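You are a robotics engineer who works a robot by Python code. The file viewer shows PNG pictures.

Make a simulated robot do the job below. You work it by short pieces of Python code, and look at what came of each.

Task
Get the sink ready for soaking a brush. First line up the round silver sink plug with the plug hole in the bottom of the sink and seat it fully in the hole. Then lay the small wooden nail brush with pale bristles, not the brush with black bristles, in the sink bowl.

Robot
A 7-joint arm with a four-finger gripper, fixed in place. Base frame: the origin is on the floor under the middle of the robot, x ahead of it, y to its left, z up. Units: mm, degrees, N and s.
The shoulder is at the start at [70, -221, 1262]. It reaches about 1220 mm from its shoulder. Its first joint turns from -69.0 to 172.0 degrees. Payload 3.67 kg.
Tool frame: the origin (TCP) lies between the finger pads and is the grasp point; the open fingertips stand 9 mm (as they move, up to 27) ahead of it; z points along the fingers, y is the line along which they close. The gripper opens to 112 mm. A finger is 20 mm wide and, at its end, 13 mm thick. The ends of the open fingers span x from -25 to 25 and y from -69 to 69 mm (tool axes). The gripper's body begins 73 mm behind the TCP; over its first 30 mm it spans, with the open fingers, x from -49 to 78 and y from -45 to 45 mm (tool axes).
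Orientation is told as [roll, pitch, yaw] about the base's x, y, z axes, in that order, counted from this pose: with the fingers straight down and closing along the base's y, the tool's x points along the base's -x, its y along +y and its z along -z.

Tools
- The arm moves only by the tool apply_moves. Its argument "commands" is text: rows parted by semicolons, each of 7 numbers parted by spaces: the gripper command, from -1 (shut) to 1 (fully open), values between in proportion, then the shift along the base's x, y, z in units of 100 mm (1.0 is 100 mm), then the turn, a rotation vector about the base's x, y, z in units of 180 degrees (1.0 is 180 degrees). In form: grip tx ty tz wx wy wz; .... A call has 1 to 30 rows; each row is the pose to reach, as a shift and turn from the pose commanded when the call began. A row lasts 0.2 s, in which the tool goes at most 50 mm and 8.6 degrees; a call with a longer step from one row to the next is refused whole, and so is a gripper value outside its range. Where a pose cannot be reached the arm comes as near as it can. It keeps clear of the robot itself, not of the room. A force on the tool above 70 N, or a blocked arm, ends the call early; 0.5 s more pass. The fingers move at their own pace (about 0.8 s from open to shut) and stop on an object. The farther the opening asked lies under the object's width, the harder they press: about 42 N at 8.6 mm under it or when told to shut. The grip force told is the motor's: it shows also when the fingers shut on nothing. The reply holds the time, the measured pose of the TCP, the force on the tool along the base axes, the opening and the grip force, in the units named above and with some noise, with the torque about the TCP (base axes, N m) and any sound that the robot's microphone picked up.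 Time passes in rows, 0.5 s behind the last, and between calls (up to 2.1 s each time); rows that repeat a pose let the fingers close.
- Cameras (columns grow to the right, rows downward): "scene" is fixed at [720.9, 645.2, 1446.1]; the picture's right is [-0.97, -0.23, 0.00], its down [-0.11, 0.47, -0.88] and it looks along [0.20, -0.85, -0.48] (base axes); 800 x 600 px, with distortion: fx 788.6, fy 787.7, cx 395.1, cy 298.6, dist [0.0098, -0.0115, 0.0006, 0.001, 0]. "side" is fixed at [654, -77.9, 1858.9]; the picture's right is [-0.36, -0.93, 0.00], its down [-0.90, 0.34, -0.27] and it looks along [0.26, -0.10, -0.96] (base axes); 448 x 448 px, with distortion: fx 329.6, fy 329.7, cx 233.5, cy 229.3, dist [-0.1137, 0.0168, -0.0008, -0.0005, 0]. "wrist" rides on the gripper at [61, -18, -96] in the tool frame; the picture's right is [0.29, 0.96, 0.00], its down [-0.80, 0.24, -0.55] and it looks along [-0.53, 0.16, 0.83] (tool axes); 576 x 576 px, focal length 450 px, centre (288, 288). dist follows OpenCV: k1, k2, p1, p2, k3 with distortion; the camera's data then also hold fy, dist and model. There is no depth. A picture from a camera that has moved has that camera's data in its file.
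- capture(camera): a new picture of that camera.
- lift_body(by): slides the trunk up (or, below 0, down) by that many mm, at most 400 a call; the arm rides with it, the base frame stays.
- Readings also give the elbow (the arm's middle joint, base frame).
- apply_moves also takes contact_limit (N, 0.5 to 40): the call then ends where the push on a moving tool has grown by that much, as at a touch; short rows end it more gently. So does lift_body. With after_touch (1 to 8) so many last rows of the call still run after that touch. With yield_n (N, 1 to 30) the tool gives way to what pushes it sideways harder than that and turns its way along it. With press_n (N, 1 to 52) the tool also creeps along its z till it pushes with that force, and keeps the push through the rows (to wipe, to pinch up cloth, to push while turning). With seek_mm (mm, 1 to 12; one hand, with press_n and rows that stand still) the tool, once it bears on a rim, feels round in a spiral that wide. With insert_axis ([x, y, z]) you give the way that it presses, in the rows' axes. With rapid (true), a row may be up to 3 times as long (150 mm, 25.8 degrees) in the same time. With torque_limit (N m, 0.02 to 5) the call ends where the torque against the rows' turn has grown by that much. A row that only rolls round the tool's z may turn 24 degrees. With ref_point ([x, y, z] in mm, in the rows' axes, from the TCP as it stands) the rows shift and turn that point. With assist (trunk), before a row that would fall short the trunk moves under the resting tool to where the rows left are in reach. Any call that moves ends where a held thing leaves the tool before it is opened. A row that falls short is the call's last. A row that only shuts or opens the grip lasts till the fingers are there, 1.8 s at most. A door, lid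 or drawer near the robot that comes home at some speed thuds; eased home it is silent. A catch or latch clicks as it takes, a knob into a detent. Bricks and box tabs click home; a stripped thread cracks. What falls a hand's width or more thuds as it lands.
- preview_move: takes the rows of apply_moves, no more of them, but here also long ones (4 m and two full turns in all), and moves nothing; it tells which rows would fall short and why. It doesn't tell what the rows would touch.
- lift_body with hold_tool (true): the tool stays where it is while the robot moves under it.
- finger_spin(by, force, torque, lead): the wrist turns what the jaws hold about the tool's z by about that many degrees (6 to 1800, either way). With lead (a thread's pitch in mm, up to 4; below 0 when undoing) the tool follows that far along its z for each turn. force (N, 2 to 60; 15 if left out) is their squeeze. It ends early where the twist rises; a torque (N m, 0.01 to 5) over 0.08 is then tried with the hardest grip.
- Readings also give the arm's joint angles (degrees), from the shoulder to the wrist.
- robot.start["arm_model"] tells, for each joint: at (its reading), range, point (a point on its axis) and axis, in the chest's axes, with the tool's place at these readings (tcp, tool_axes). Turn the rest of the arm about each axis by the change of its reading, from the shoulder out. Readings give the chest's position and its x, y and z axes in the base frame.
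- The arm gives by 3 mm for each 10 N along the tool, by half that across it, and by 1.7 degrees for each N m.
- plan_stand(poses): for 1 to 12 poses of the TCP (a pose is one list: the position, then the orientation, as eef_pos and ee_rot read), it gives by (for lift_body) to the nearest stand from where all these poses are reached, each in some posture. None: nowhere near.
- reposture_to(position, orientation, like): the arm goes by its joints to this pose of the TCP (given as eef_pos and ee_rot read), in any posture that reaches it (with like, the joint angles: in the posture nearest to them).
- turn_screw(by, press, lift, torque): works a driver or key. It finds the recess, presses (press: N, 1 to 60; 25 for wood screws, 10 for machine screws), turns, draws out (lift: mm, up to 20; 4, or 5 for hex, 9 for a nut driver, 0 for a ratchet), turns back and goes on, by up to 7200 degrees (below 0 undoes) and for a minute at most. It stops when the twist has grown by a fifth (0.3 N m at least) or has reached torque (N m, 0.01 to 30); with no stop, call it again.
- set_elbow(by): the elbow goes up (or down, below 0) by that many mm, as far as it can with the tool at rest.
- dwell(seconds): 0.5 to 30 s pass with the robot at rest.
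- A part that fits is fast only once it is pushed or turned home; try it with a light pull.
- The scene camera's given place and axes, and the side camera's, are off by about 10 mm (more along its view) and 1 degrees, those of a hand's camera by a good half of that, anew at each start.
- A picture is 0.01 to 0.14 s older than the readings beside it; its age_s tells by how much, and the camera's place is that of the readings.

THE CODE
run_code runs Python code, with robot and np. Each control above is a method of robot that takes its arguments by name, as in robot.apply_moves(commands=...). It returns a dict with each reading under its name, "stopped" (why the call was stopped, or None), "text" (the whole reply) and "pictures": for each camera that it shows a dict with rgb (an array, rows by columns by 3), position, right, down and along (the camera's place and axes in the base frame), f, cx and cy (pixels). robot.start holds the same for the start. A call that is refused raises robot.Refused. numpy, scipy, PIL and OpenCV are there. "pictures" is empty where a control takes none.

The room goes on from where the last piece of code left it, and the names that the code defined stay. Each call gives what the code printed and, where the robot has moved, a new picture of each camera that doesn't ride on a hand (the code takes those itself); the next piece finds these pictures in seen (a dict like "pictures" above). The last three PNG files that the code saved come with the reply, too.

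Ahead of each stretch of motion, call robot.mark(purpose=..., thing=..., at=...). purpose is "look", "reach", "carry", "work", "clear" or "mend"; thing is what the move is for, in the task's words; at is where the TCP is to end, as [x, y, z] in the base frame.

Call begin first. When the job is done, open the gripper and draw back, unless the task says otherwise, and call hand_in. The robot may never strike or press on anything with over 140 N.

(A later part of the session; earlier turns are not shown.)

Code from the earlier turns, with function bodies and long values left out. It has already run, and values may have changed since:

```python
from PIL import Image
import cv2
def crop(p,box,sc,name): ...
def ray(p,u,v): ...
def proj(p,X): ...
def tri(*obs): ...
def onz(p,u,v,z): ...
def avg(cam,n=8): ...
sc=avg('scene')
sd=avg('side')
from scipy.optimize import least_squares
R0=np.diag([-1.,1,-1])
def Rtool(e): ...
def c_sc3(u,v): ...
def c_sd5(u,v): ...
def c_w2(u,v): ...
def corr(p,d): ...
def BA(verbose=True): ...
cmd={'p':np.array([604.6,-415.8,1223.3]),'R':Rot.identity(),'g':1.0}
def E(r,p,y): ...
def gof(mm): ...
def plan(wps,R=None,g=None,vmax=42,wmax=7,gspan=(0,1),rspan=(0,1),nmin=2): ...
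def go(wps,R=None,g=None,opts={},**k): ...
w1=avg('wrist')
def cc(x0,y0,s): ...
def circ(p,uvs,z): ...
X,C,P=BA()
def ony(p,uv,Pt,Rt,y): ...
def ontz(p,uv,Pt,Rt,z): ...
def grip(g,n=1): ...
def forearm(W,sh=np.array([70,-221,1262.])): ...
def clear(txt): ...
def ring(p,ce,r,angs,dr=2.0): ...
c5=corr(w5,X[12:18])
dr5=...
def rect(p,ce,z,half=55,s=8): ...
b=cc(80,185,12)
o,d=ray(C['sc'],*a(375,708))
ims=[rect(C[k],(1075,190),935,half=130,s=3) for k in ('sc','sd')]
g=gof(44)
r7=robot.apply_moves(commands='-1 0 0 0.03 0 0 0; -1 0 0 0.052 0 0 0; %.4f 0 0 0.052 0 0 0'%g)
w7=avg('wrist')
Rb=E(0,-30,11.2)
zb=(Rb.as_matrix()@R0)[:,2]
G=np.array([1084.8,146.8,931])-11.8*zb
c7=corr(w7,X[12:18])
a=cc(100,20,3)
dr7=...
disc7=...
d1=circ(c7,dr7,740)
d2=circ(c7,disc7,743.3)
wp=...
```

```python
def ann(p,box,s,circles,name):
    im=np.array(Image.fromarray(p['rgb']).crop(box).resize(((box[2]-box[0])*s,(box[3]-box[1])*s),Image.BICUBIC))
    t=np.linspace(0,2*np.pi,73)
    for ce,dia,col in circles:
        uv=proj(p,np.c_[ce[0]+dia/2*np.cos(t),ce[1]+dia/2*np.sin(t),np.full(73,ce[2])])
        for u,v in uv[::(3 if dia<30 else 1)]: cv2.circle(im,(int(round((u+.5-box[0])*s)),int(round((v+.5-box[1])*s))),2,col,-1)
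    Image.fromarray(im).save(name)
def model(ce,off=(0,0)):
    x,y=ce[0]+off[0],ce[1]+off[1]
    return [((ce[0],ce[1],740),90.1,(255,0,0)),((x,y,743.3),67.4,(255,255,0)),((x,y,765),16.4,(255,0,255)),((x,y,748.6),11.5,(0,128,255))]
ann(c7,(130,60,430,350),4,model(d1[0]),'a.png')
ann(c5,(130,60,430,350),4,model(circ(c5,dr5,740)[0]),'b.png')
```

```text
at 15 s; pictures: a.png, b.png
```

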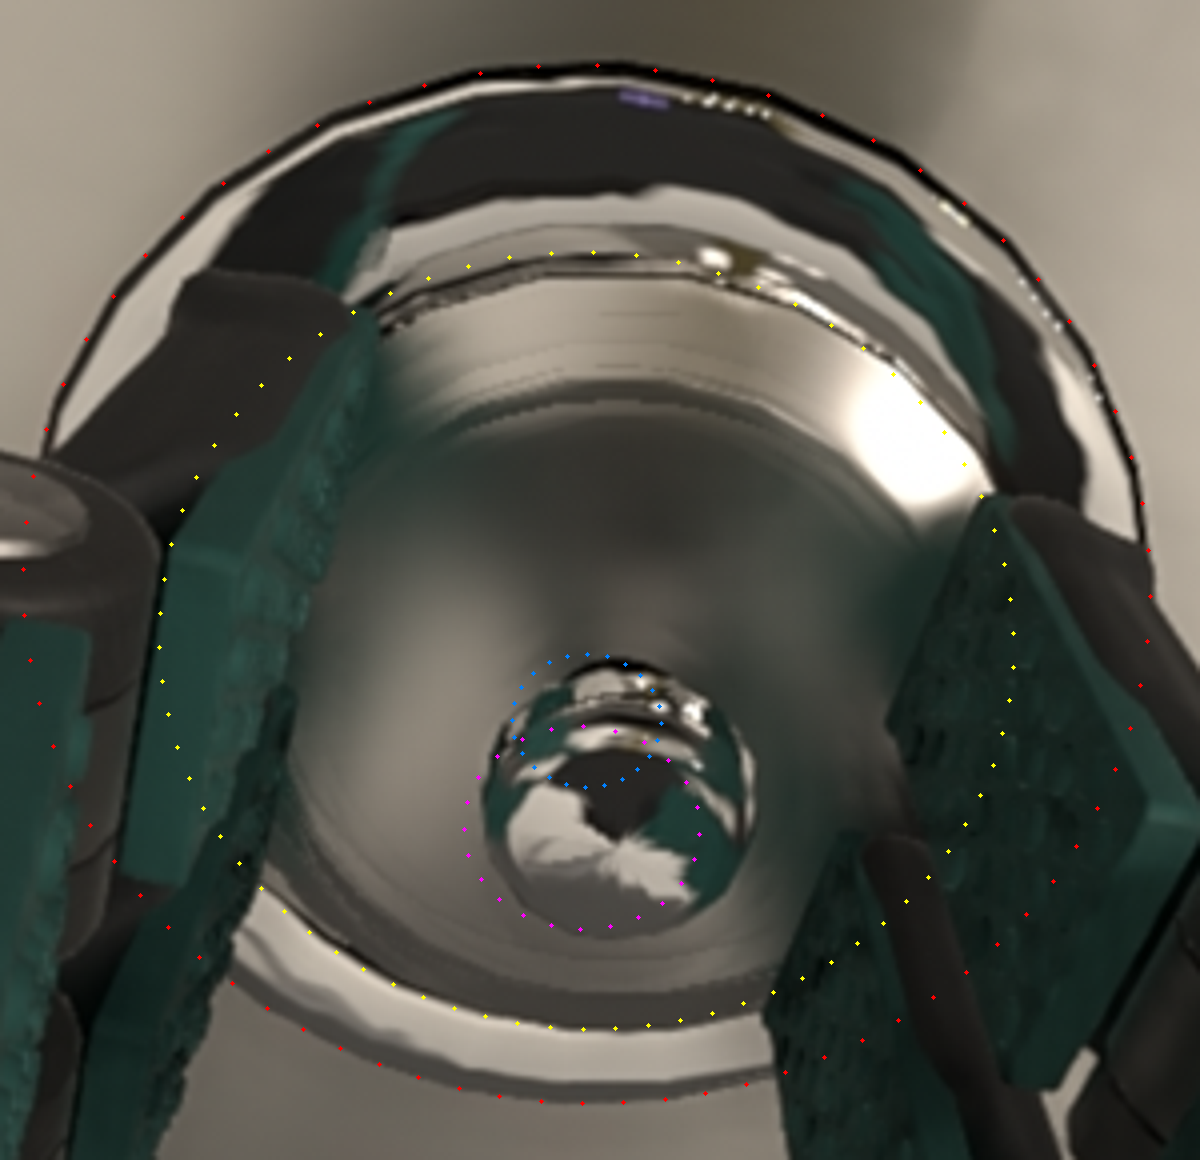

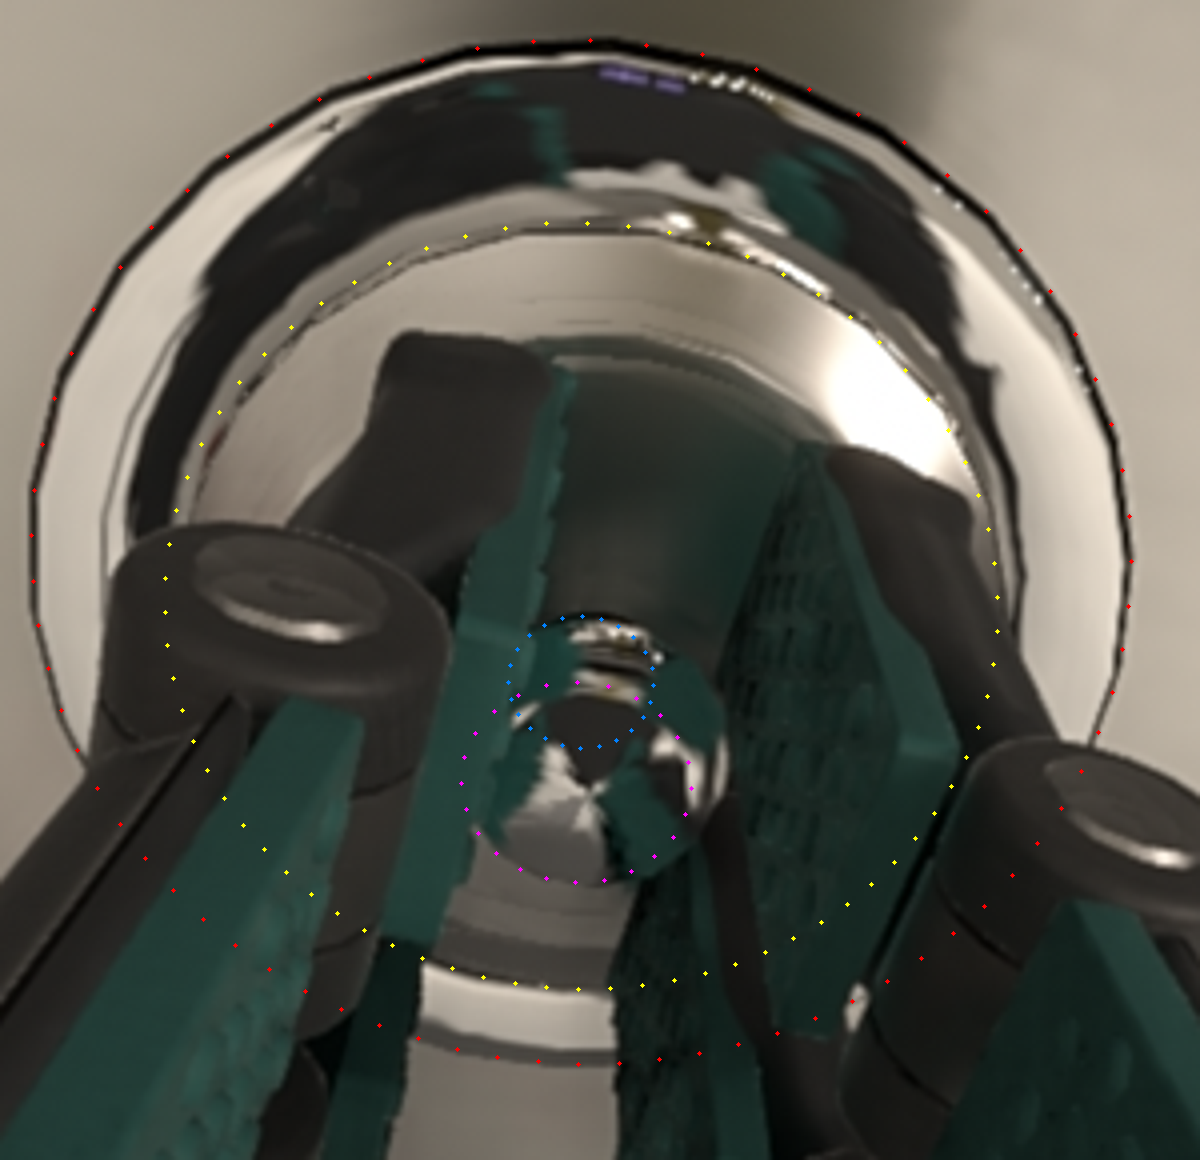

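```python
robot.mark(purpose='mend',thing='round silver sink plug',at=[858.3,-264.8,779.5])
g=gof(44)
r9=robot.apply_moves(commands='%.4f 0.006 -0.001 0.066 0 0 0; -1 0.006 -0.001 0.066 0 0 0; -1 0.006 -0.001 0.04 0 0 0; -1 0.006 -0.001 0.016 0 0 0'%g)
print(r9['text'])
w9=avg('wrist');c9=corr(w9,X[12:18]);print(w9['position'])
angs=list(range(95,266,10))
ce=np.r_[w9['position'][:2]+[60.6,18.0],740]
for i in range(2): ce,dia,e=circ(c9,ring(c9,ce,45,angs),740)
print(ce,dia,e,ce-w9['position'])
ann(c9,(130,60,430,350),4,model(ce),'a.png')
```

```text
clock: 16.4
eef_pos: [857.1, -264.6, 780.3]
ee_rot: [-0.1, 0.2, -0.1]
ft_force: [-5.4, -0.2, 11.9]
ft_torque: [0.0, 0.1, 0.0]
opening: 17.9
grip_force: 41.6
joint angles: [107.8, -2.7, -8.6, 76.3, 16.4, -33.0, -13.9]
elbow: [578.4, -203.5, 1388.5]
joints allow a turn about the tool's z of: [200.0, -200.0]
trunk travel left (down, up): [-710.0, 130.0]
chest position: [-2.1, 0.2, 1262.8]
chest axes: [[1.0, -0.0001, 0.0007], [0.0001, 1.0, 0.0001], [-0.0007, -0.0001, 1.0]]
[ 797.3 -283.7  878.1]
[ 857.84050196 -265.33545747  740.        ] 89.7 0.11 [  60.54050196   18.36454253 -138.1       ]
at 16 s; pictures: scene, side, a.png
```

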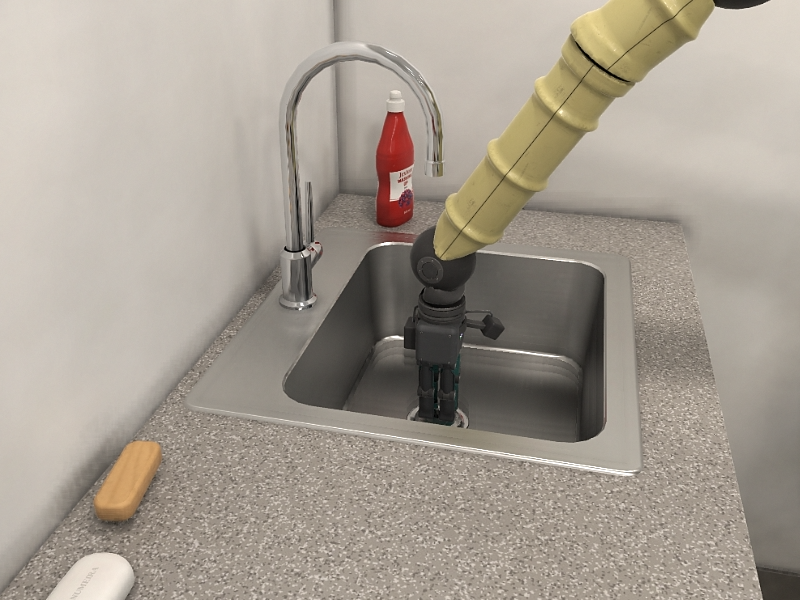

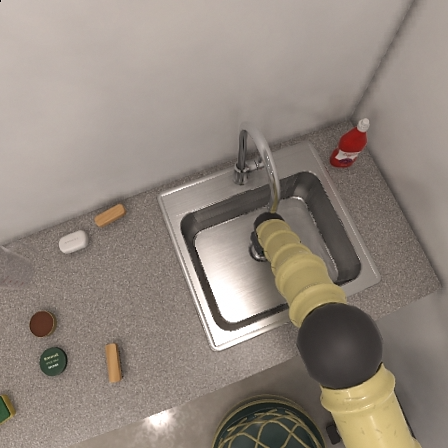

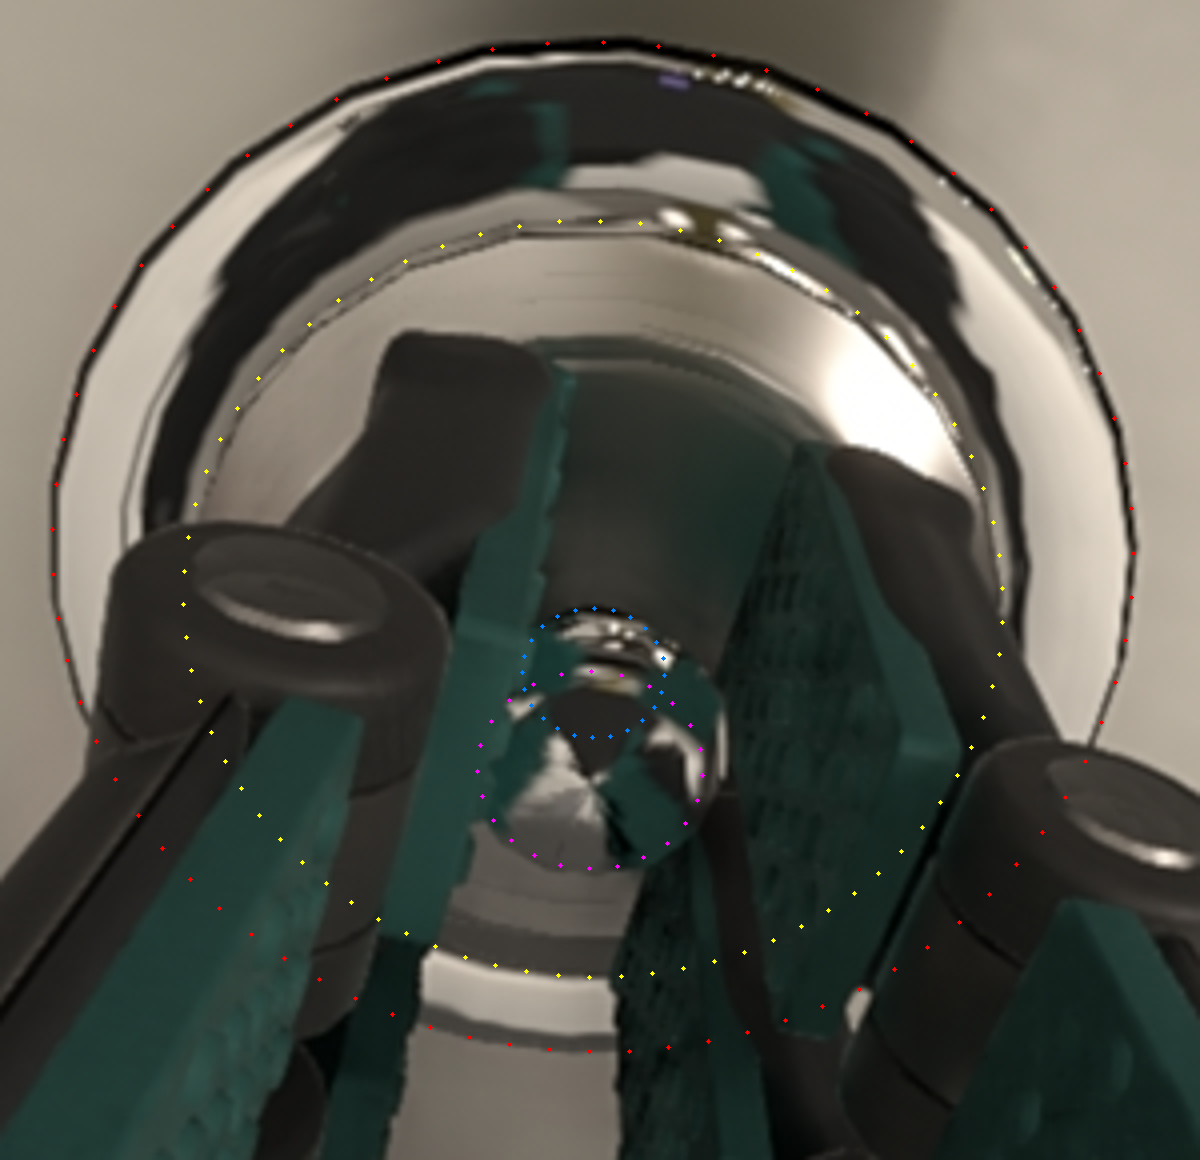

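```python
robot.mark(purpose='clear',thing='round silver sink plug',at=[857.8,-264.8,781])
r10=robot.apply_moves(commands='-1 -0.002 0 0.047 0 0 0')
print(r10['text'])
if np.linalg.norm(r10['ft_force'])<4:
    r10=grip(gof(44))
    w10=avg('wrist');c10=corr(w10,X[12:18])
    ce=np.r_[w10['position'][:2]+[60.6,18.0],740]
    for i in range(2): ce,dia,e=circ(c10,ring(c10,ce,45,list(range(125,266,8))),740)
    print(ce,dia,e)
    ann(c10,(130,60,430,350),4,model(ce),'a.png')
```

```text
clock: 17.0
eef_pos: [857.6, -264.3, 780.7]
ee_rot: [-0.1, 0.1, 0.0]
ft_force: [1.2, 0.3, -0.1]
ft_torque: [-0.03, 0.03, 0.01]
opening: 17.9
grip_force: 41.4
joint angles: [108.0, -2.8, -8.5, 76.6, 16.4, -32.7, -13.9]
elbow: [576.2, -200.3, 1385.8]
joints allow a turn about the tool's z of: [200.0, -210.0]
trunk travel left (down, up): [-710.0, 130.0]
chest position: [0.1, -0.5, 1261.7]
chest axes: [[1.0, 0.0, -0.0002], [0.0, 1.0, 0.0003], [0.0002, -0.0003, 1.0]]
clock: 17.5
eef_pos: [857.7, -264.3, 780.4]
ee_rot: [-0.1, 0.1, 0.0]
ft_force: [-0.1, -0.2, 0.5]
mean force: [0.04, -0.1, 0.37]
ft_torque: [-0.01, 0.0, -0.01]
opening: 44.5
grip_force: 0.2
joint angles: [107.9, -2.7, -8.5, 76.5, 16.4, -32.8, -13.9]
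elbow: [575.1, -203.0, 1387.3]
joints allow a turn about the tool's z of: [200.0, -210.0]
trunk travel left (down, up): [-710.0, 130.0]
chest position: [0.1, -0.5, 1261.9]
chest axes: [[1.0, 0.0001, -0.0002], [-0.0001, 1.0, 0.0003], [0.0002, -0.0003, 1.0]]
[ 858.05706527 -265.66027719  740.        ] 89.5 0.09
at 18 s; pictures: scene, side, a.png
```

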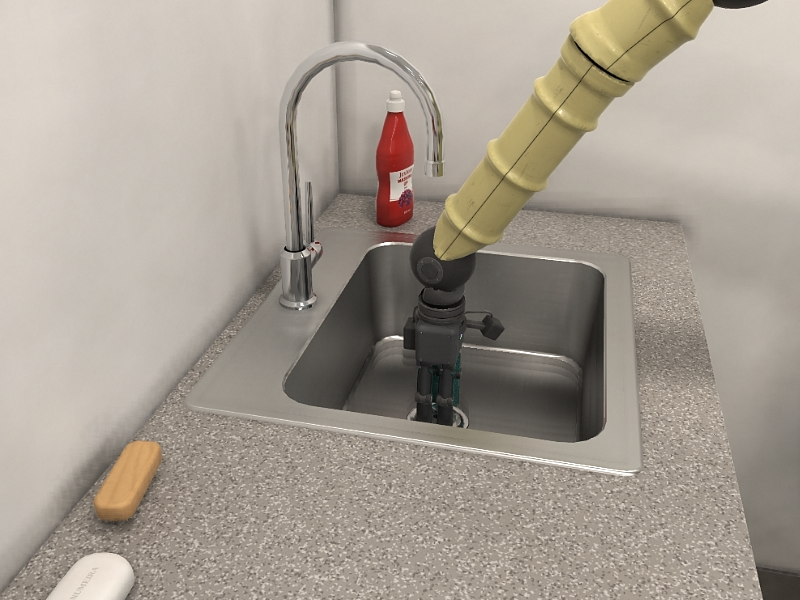

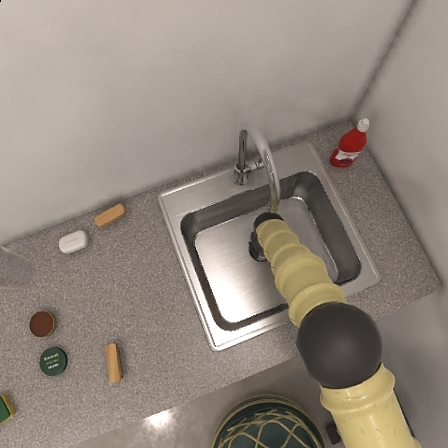

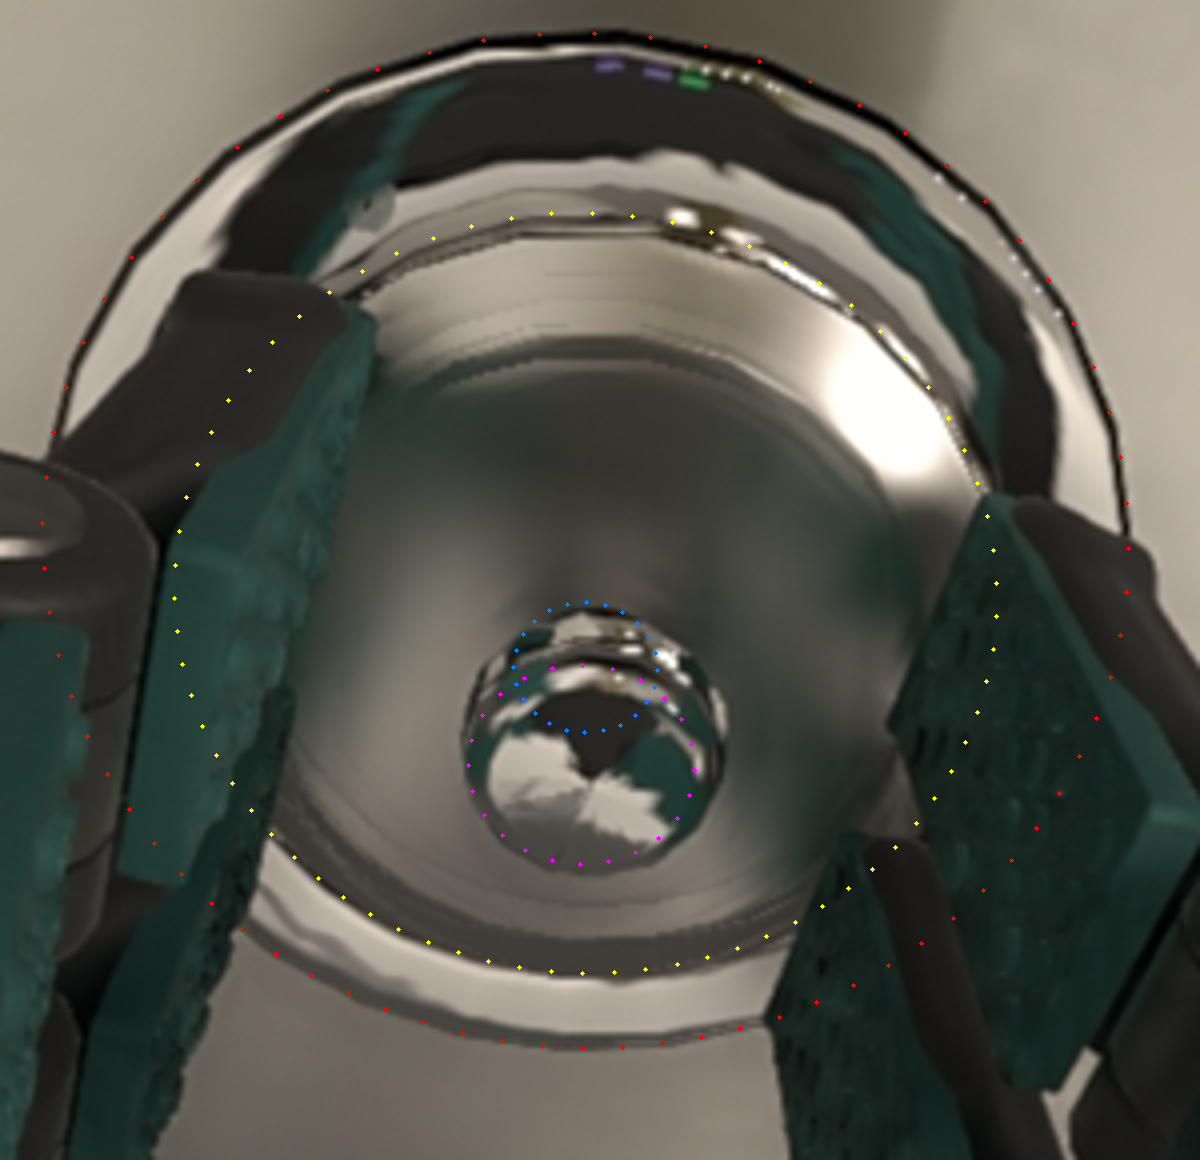

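```python
cmd.update(p=np.array([857.8,-263.8,780.2]),g=gof(44))
wp=[(851,-264,793),(834,-256,810),(822,-188,856),(840,-142,965),(930,0,1022),G-70*zb]
kw=dict(R=Rb,g=1,rspan=(.25,.95),gspan=(.4,.9))
cl=clear(plan(wp,**kw)[0]);print(cl[:6])
assert cl[:,3].min()>12
robot.mark(purpose='reach',thing='small wooden nail brush with pale bristles',at=G.round(1).tolist())
r8=go(wp,**kw)
w8=avg('wrist');sc8=avg('scene');sd8=avg('side')
crop(w8,(0,0,576,576),2,'a.png');crop(sc8,(395,380,480,440),12,'b.png');crop(sd8,(232,219,292,279),12,'c.png')
```

```text
[[ 855. -264.  787.   18.]
 [ 845. -263.  799.   19.]
 [ 832. -251.  816.   22.]
 [ 825. -223.  832.   29.]
 [ 822. -190.  854.   44.]
 [ 824. -172.  890.   51.]]
clock: 21.8
eef_pos: [1044.5, 138.0, 1003.2]
ee_rot: [0.2, -30.0, 11.1]
ft_force: [0.6, -0.4, 0.5]
ft_torque: [-0.02, -0.03, -0.02]
opening: 111.5
grip_force: 0.0
joint angles: [112.1, -19.7, 8.2, 51.8, -10.7, -29.8, 18.0]
elbow: [535.4, -44.7, 1413.2]
joints allow a turn about the tool's z of: [20.0, -210.0]
trunk travel left (down, up): [-710.0, 130.0]
chest position: [-0.0, -0.3, 1261.8]
chest axes: [[1.0, 0.0, -0.0001], [0.0, 1.0, 0.0001], [0.0001, -0.0001, 1.0]]
at 22 s; pictures: scene, side, a.png, b.png, c.png
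```

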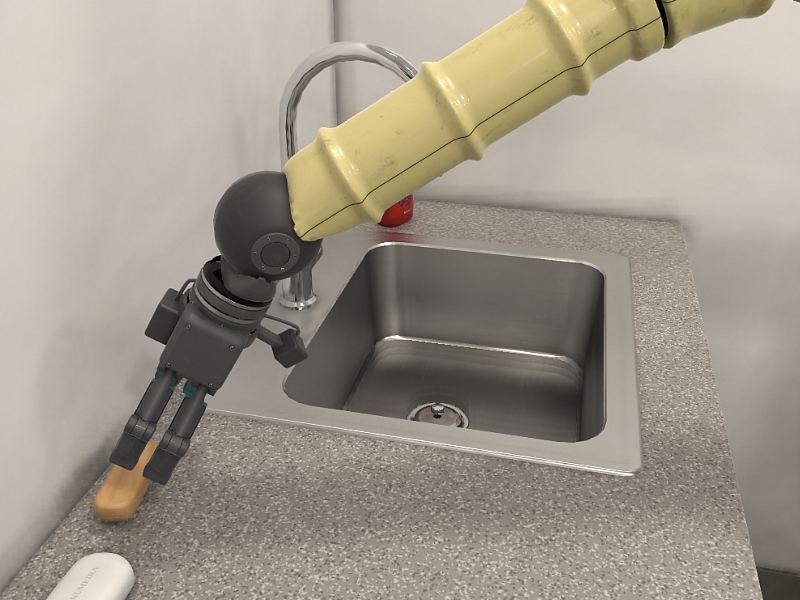

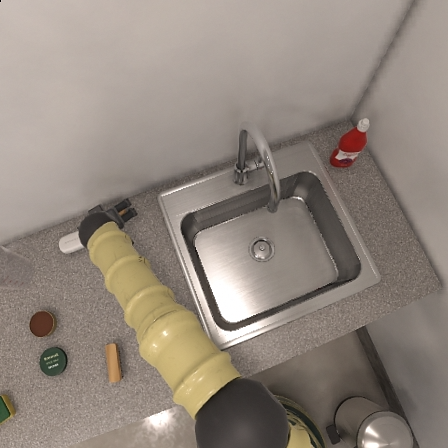

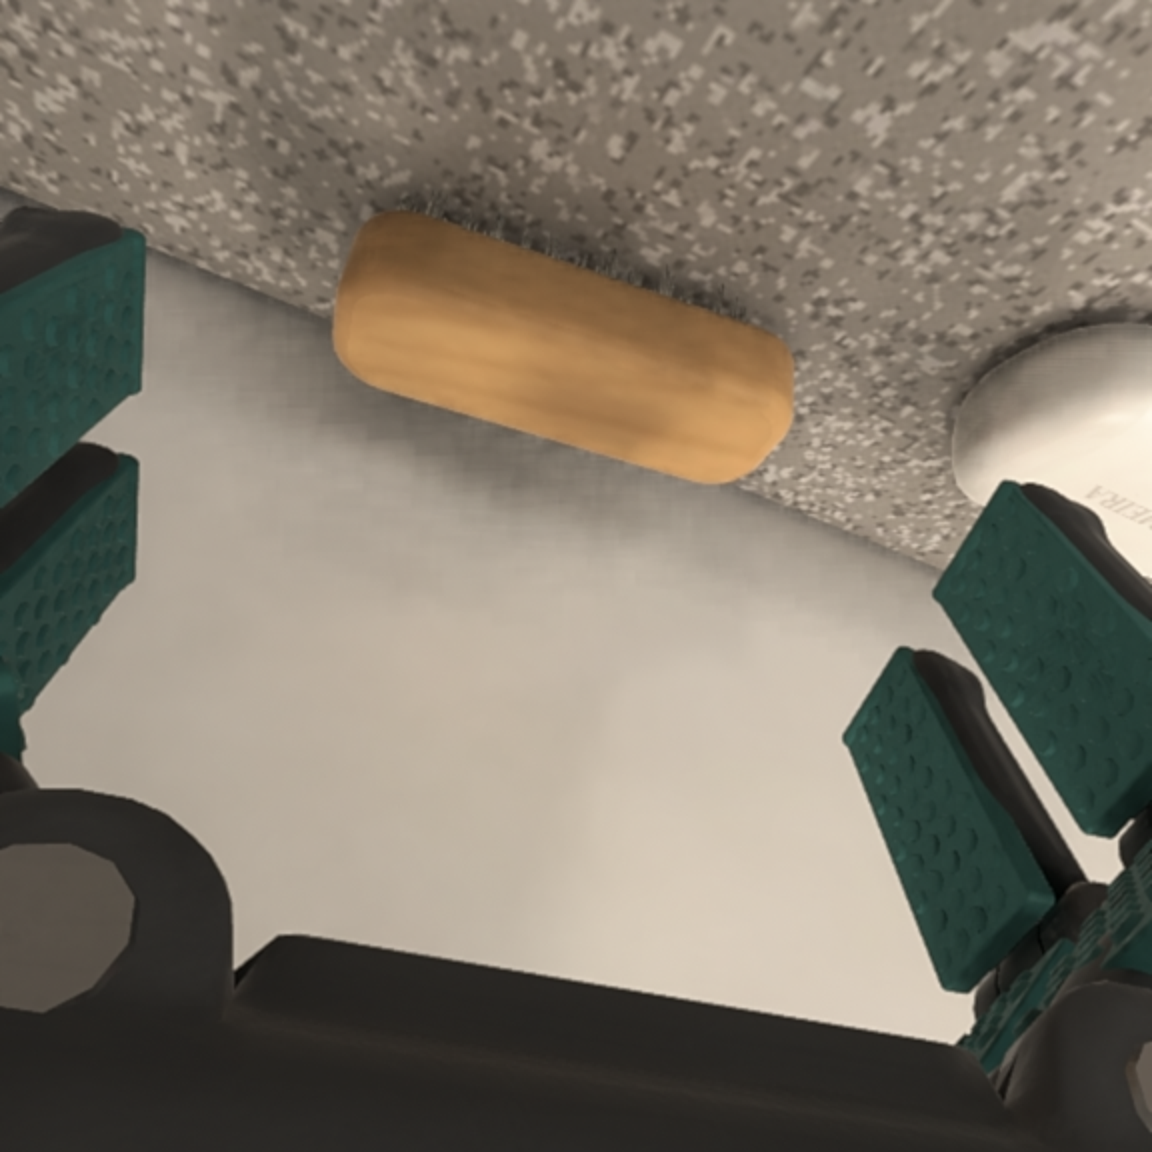

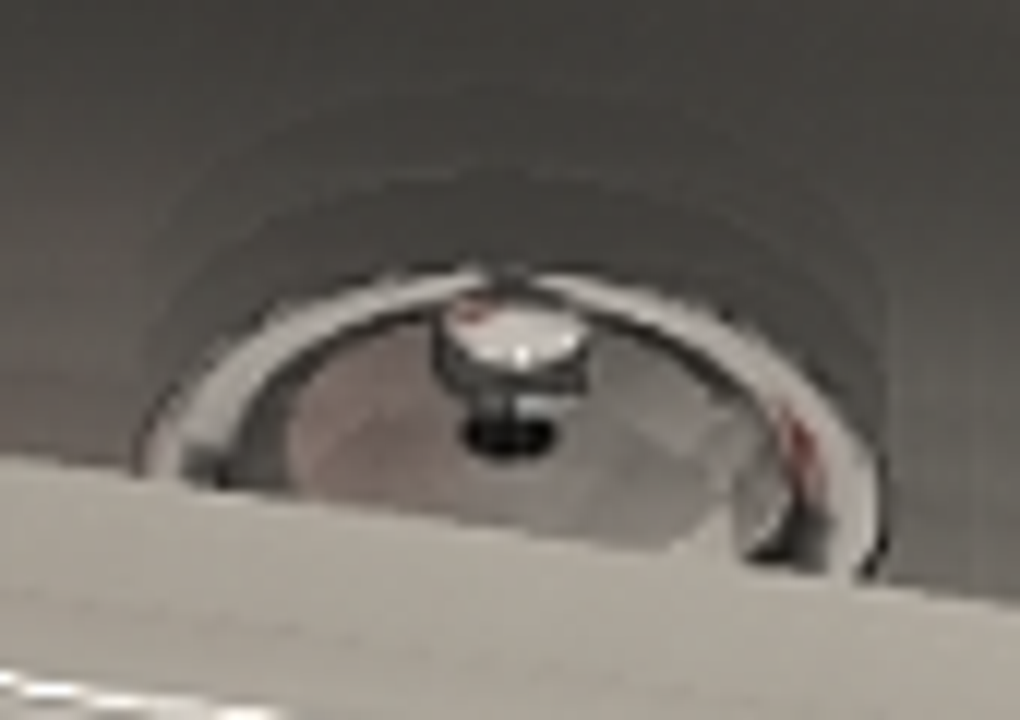

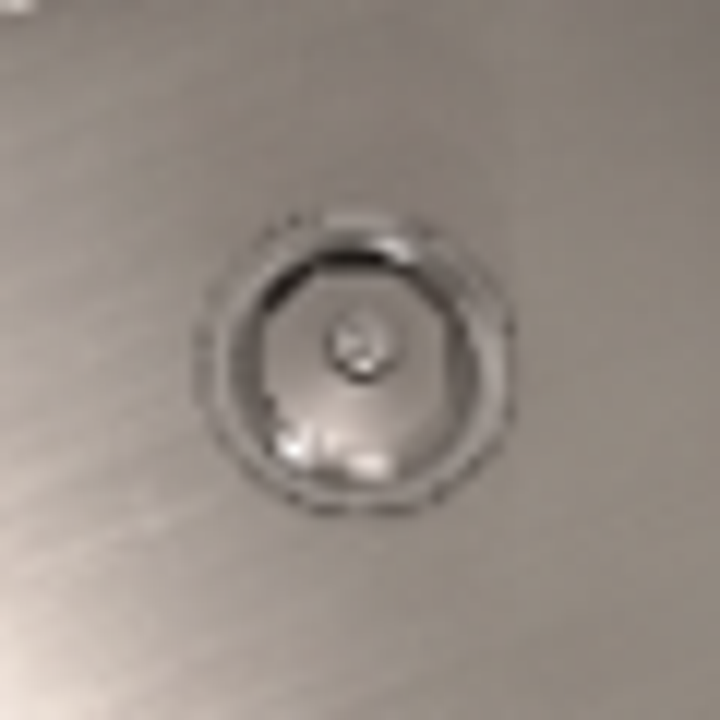

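```python
c8=corr(w8,X[12:18])
im=(255*(w8['rgb']/255.)**.6).astype(np.uint8);crop(im,(160,80,410,200),6,'a.png')
def hull(p,box):
    h=cv2.cvtColor(p['rgb'],cv2.COLOR_RGB2HSV);m=np.zeros(h.shape[:2],np.uint8)
    x0,y0,x1,y1=box;m[y0:y1,x0:x1]=(h[y0:y1,x0:x1,1]>85)
    n,l,st,_=cv2.connectedComponentsWithStats(m);k=1+st[1:,4].argmax();v,u=np.nonzero(l==k);return np.c_[u,v].astype(float)
dirs=np.c_[np.cos(np.linspace(0,2*np.pi,72,endpoint=False)),np.sin(np.linspace(0,2*np.pi,72,endpoint=False))]
def brushpts(q):
    x,y,zt,yaw,L,W,H,r=q;t=np.linspace(0,2*np.pi,48,endpoint=False)+.01;out=[]
    for z,ins in ((zt,2.5),(zt-.8,.8),(zt-2.5,0),(zt-H+1.5,0),(zt-H,1.5)):
        u=np.sign(np.cos(t))*(W/2-r)+(r-ins)*np.cos(t);v=np.sign(np.sin(t))*(L/2-r)+(r-ins)*np.sin(t)
        c,s=np.cos(np.radians(yaw)),np.sin(np.radians(yaw));out.append(np.c_[x+c*u-s*v,y+s*u+c*v,np.full(48,z)])
    return np.vstack(out)
V=[(c8,hull(w8,(150,90,420,260)),2.),(C['sc'],hull(sc,(80,430,180,530)),1.5),(C['sd'],hull(sd,(85,195,135,235)),1.)]
def f(q):
    r=[]
    for i,(c,h,s) in enumerate(V):
        sh=np.zeros(2) if i==0 else q[8+2*(i-1):10+2*(i-1)]
        r+=list((((proj(c,brushpts(q[:8]))+sh)@dirs.T).max(0)-(h@dirs.T).max(0)-.3)/s)
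    return np.r_[r,q[8:10]/2,q[10:12]/1]
s=least_squares(f,[1085,147,940,11,94,34,18,9,0,0,0,0]);print(s.x.round(1),np.sqrt(np.mean(s.fun**2)));B=s.x
print('wall',[onz(c8,*c_w2(*q),908.5) for q in [(160,255),(320,320),(780,505),(930,567)]])
print('bristle foot',[onz(c8,*c_w2(*q),908.5) for q in [(430,195),(730,295)]])
print('soap',[onz(c8,*c_w2(*q),920) for q in [(952,440),(965,395),(965,490)]])
```

```text
[ 1.0862e+03  1.4850e+02  9.4210e+02  8.6000e+00  9.5000e+01  3.5900e+01
  1.9100e+01  1.2800e+01  1.5000e+00 -3.0000e-01  2.0000e-01 -4.0000e-01] 0.27874252612653966
wall [array([1135.5,   60.7,  908.5]), array([1135.5,   98.8,  908.5]), array([1134.8,  238. ,  908.5]), array([1135.3,  297.1,  908.5])]
bristle foot [array([1083.9,  111.7,  908.5]), array([1073.2,  178.2,  908.5])]
soap [array([1073.,  242.,  920.]), array([1059.7,  232.2,  920. ]), array([1086.2,  259.9,  920. ])]
at 22 s; pictures: a.png
```

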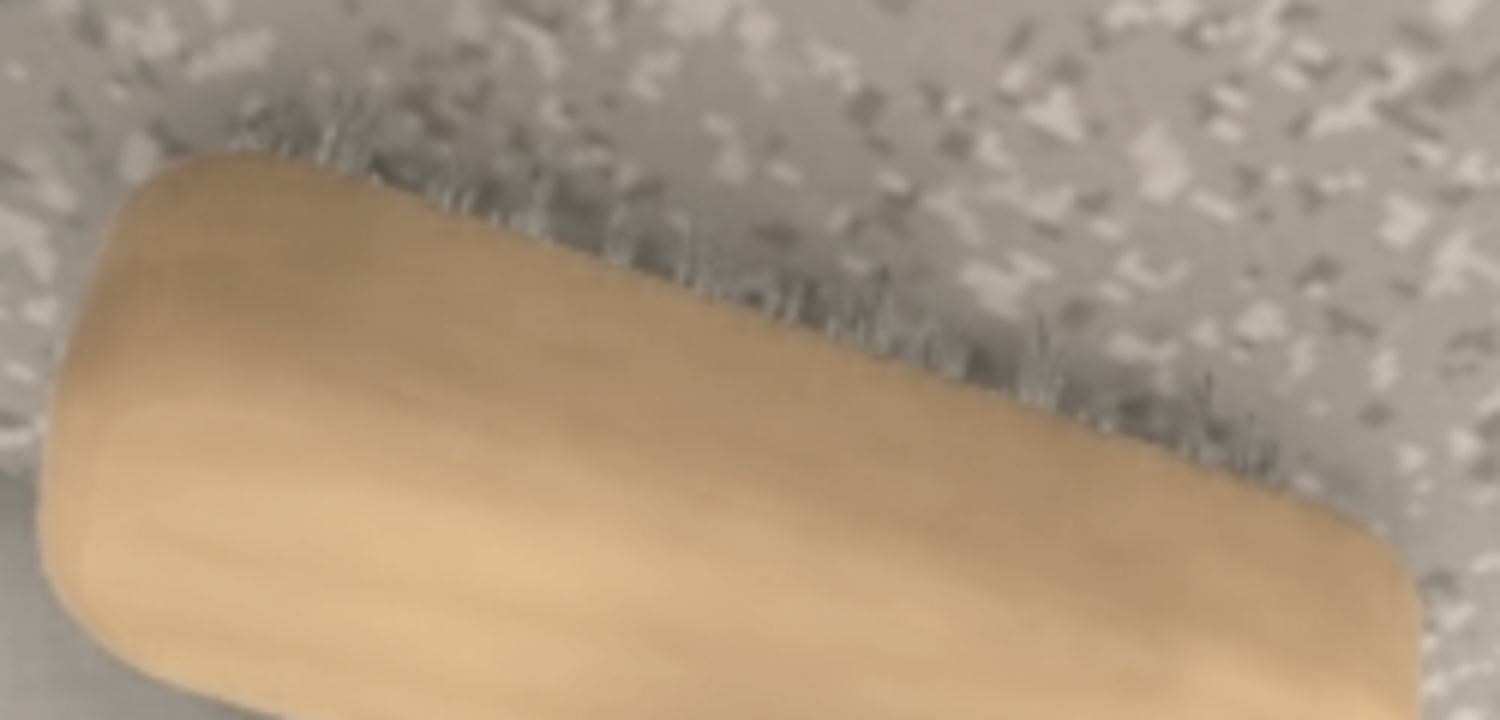

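```python
Rb=E(0,-30,8.6);zb=(Rb.as_matrix()@R0)[:,2]
G=np.array([1086.2,148.7,932.3])-10*zb;print(G)
robot.mark(purpose='reach',thing='small wooden nail brush with pale bristles',at=G.round(1).tolist())
r=go([G],R=Rb,vmax=16)
if not r['stopped'] and np.linalg.norm(r['ft_force'])<4:
    r11=grip(gof(85))
w11=avg('wrist');sc11=avg('scene')
crop(w11,(0,0,576,576),2,'a.png');crop(sc11,(50,380,230,580),5,'b.png')
```

```text
[1081.25621809  147.95232328  940.96025404]
clock: 23.5
eef_pos: [1078.7, 149.3, 941.7]
ee_rot: [-0.1, -29.8, 8.6]
ft_force: [0.2, 0.6, 0.6]
ft_torque: [0.0, 0.03, 0.0]
opening: 111.5
grip_force: 0.0
joint angles: [99.9, -21.1, 3.9, 34.8, -11.4, -35.7, 20.3]
elbow: [552.7, -30.8, 1306.0]
joints allow a turn about the tool's z of: [30.0, -210.0]
trunk travel left (down, up): [-710.0, 130.0]
chest position: [-0.2, -0.1, 1261.8]
chest axes: [[1.0, 0.0, 0.0], [0.0, 1.0, 0.0], [0.0, 0.0, 1.0]]
clock: 24.0
eef_pos: [1078.7, 149.1, 941.6]
ee_rot: [-0.1, -29.8, 8.6]
ft_force: [-1.1, -0.5, 0.9]
mean force: [-0.42, 0.21, 0.58]
ft_torque: [-0.04, -0.01, -0.04]
opening: 94.8
grip_force: 38.6
joint angles: [99.9, -21.1, 3.8, 34.9, -11.5, -35.7, 20.4]
elbow: [552.7, -30.8, 1306.0]
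joints allow a turn about the tool's z of: [30.0, -210.0]
trunk travel left (down, up): [-710.0, 130.0]
chest position: [-0.0, -0.2, 1261.8]
chest axes: [[1.0, 0.0, -0.0001], [0.0, 1.0, 0.0001], [0.0001, -0.0001, 1.0]]
at 24 s; pictures: scene, side, a.png, b.png
```

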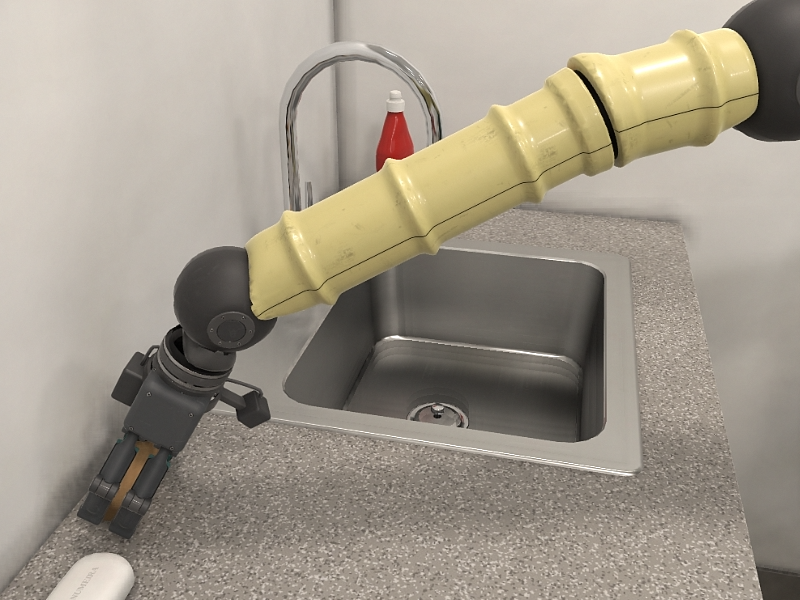

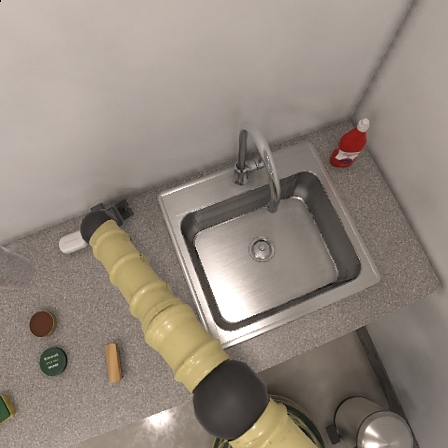

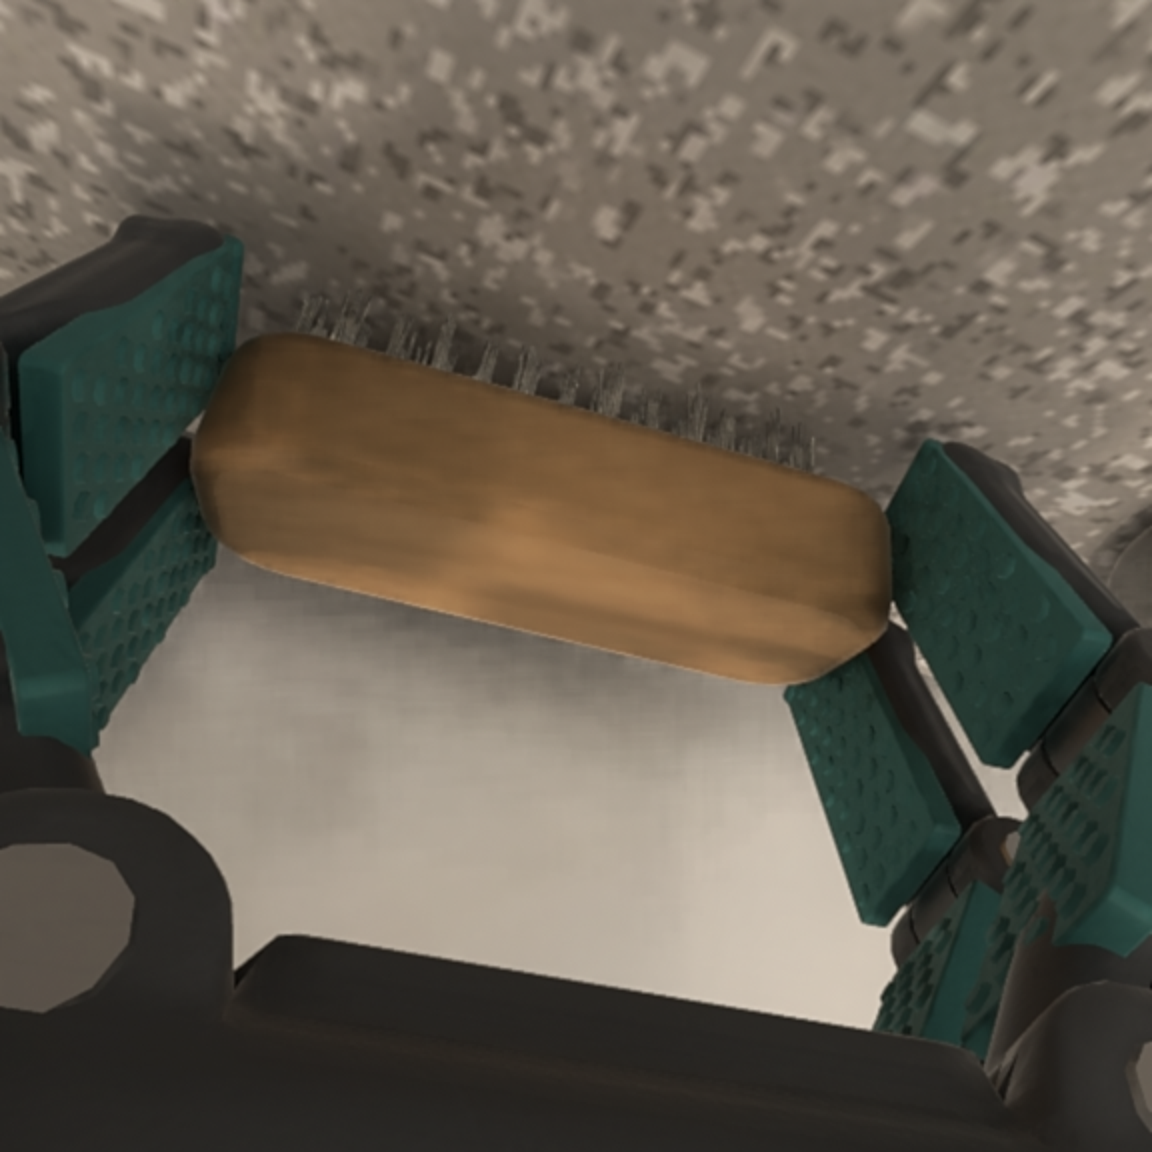

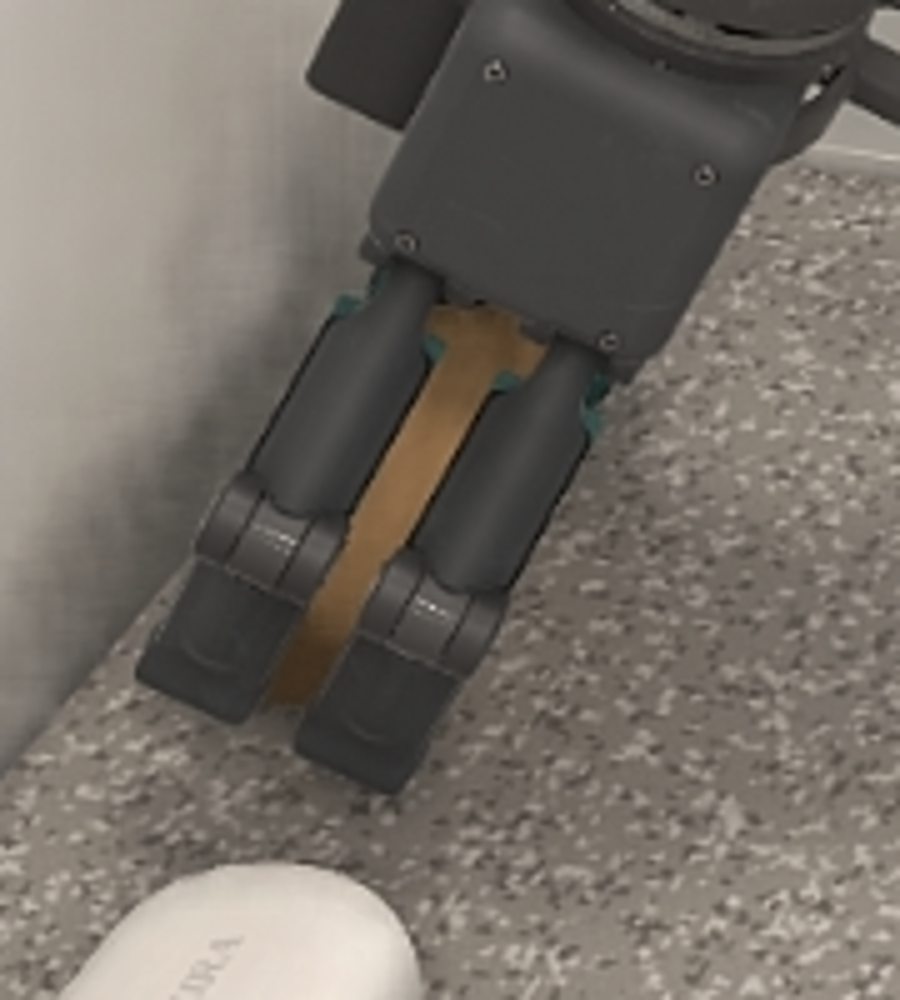

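```python
wp=[(1062,143,988),(945,10,1005),(856,-124,975),(840,-142,890),(838,-142,792)]
txt=plan(wp,vmax=40)[0];cl=clear(txt);pv=robot.preview_move(commands=txt)['text'];print(cl[:,3].min(),pv)
assert cl[:,3].min()>25 and 'every row' in pv
robot.mark(purpose='carry',thing='small wooden nail brush with pale bristles',at=[838,-142,775])
r12=go(wp,vmax=40)
if not r12['stopped'] and r12['opening']>90 and np.linalg.norm(r12['ft_force'])<4:
    r13=go([(838,-142,766)],vmax=4,opts=dict(contact_limit=3))
w13=avg('wrist');sc13=avg('scene')
crop(w13,(0,0,576,576),2,'a.png')
```

```text
103.0 every row is in reach
clock: 26.3
eef_pos: [953.0, 22.8, 1004.3]
ee_rot: [0.0, -29.9, 8.6]
ft_force: [0.7, -0.3, -0.1]
ft_torque: [0.02, 0.01, 0.01]
opening: 84.5
grip_force: 0.0
joint angles: [125.0, -13.8, 9.1, 80.7, -15.2, -14.1, 21.7]
elbow: [503.1, -92.9, 1522.5]
joints allow a turn about the tool's z of: [60.0, -230.0]
trunk travel left (down, up): [-711.0, 129.0]
chest position: [-0.1, -0.9, 1262.4]
chest axes: [[1.0, -0.0002, 0.0001], [0.0002, 1.0, 0.0005], [-0.0001, -0.0005, 1.0]]
stopped in row 8: the held thing left the tool; the commanded pose is now the measured one
at 26 s; pictures: scene, side, a.png
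```

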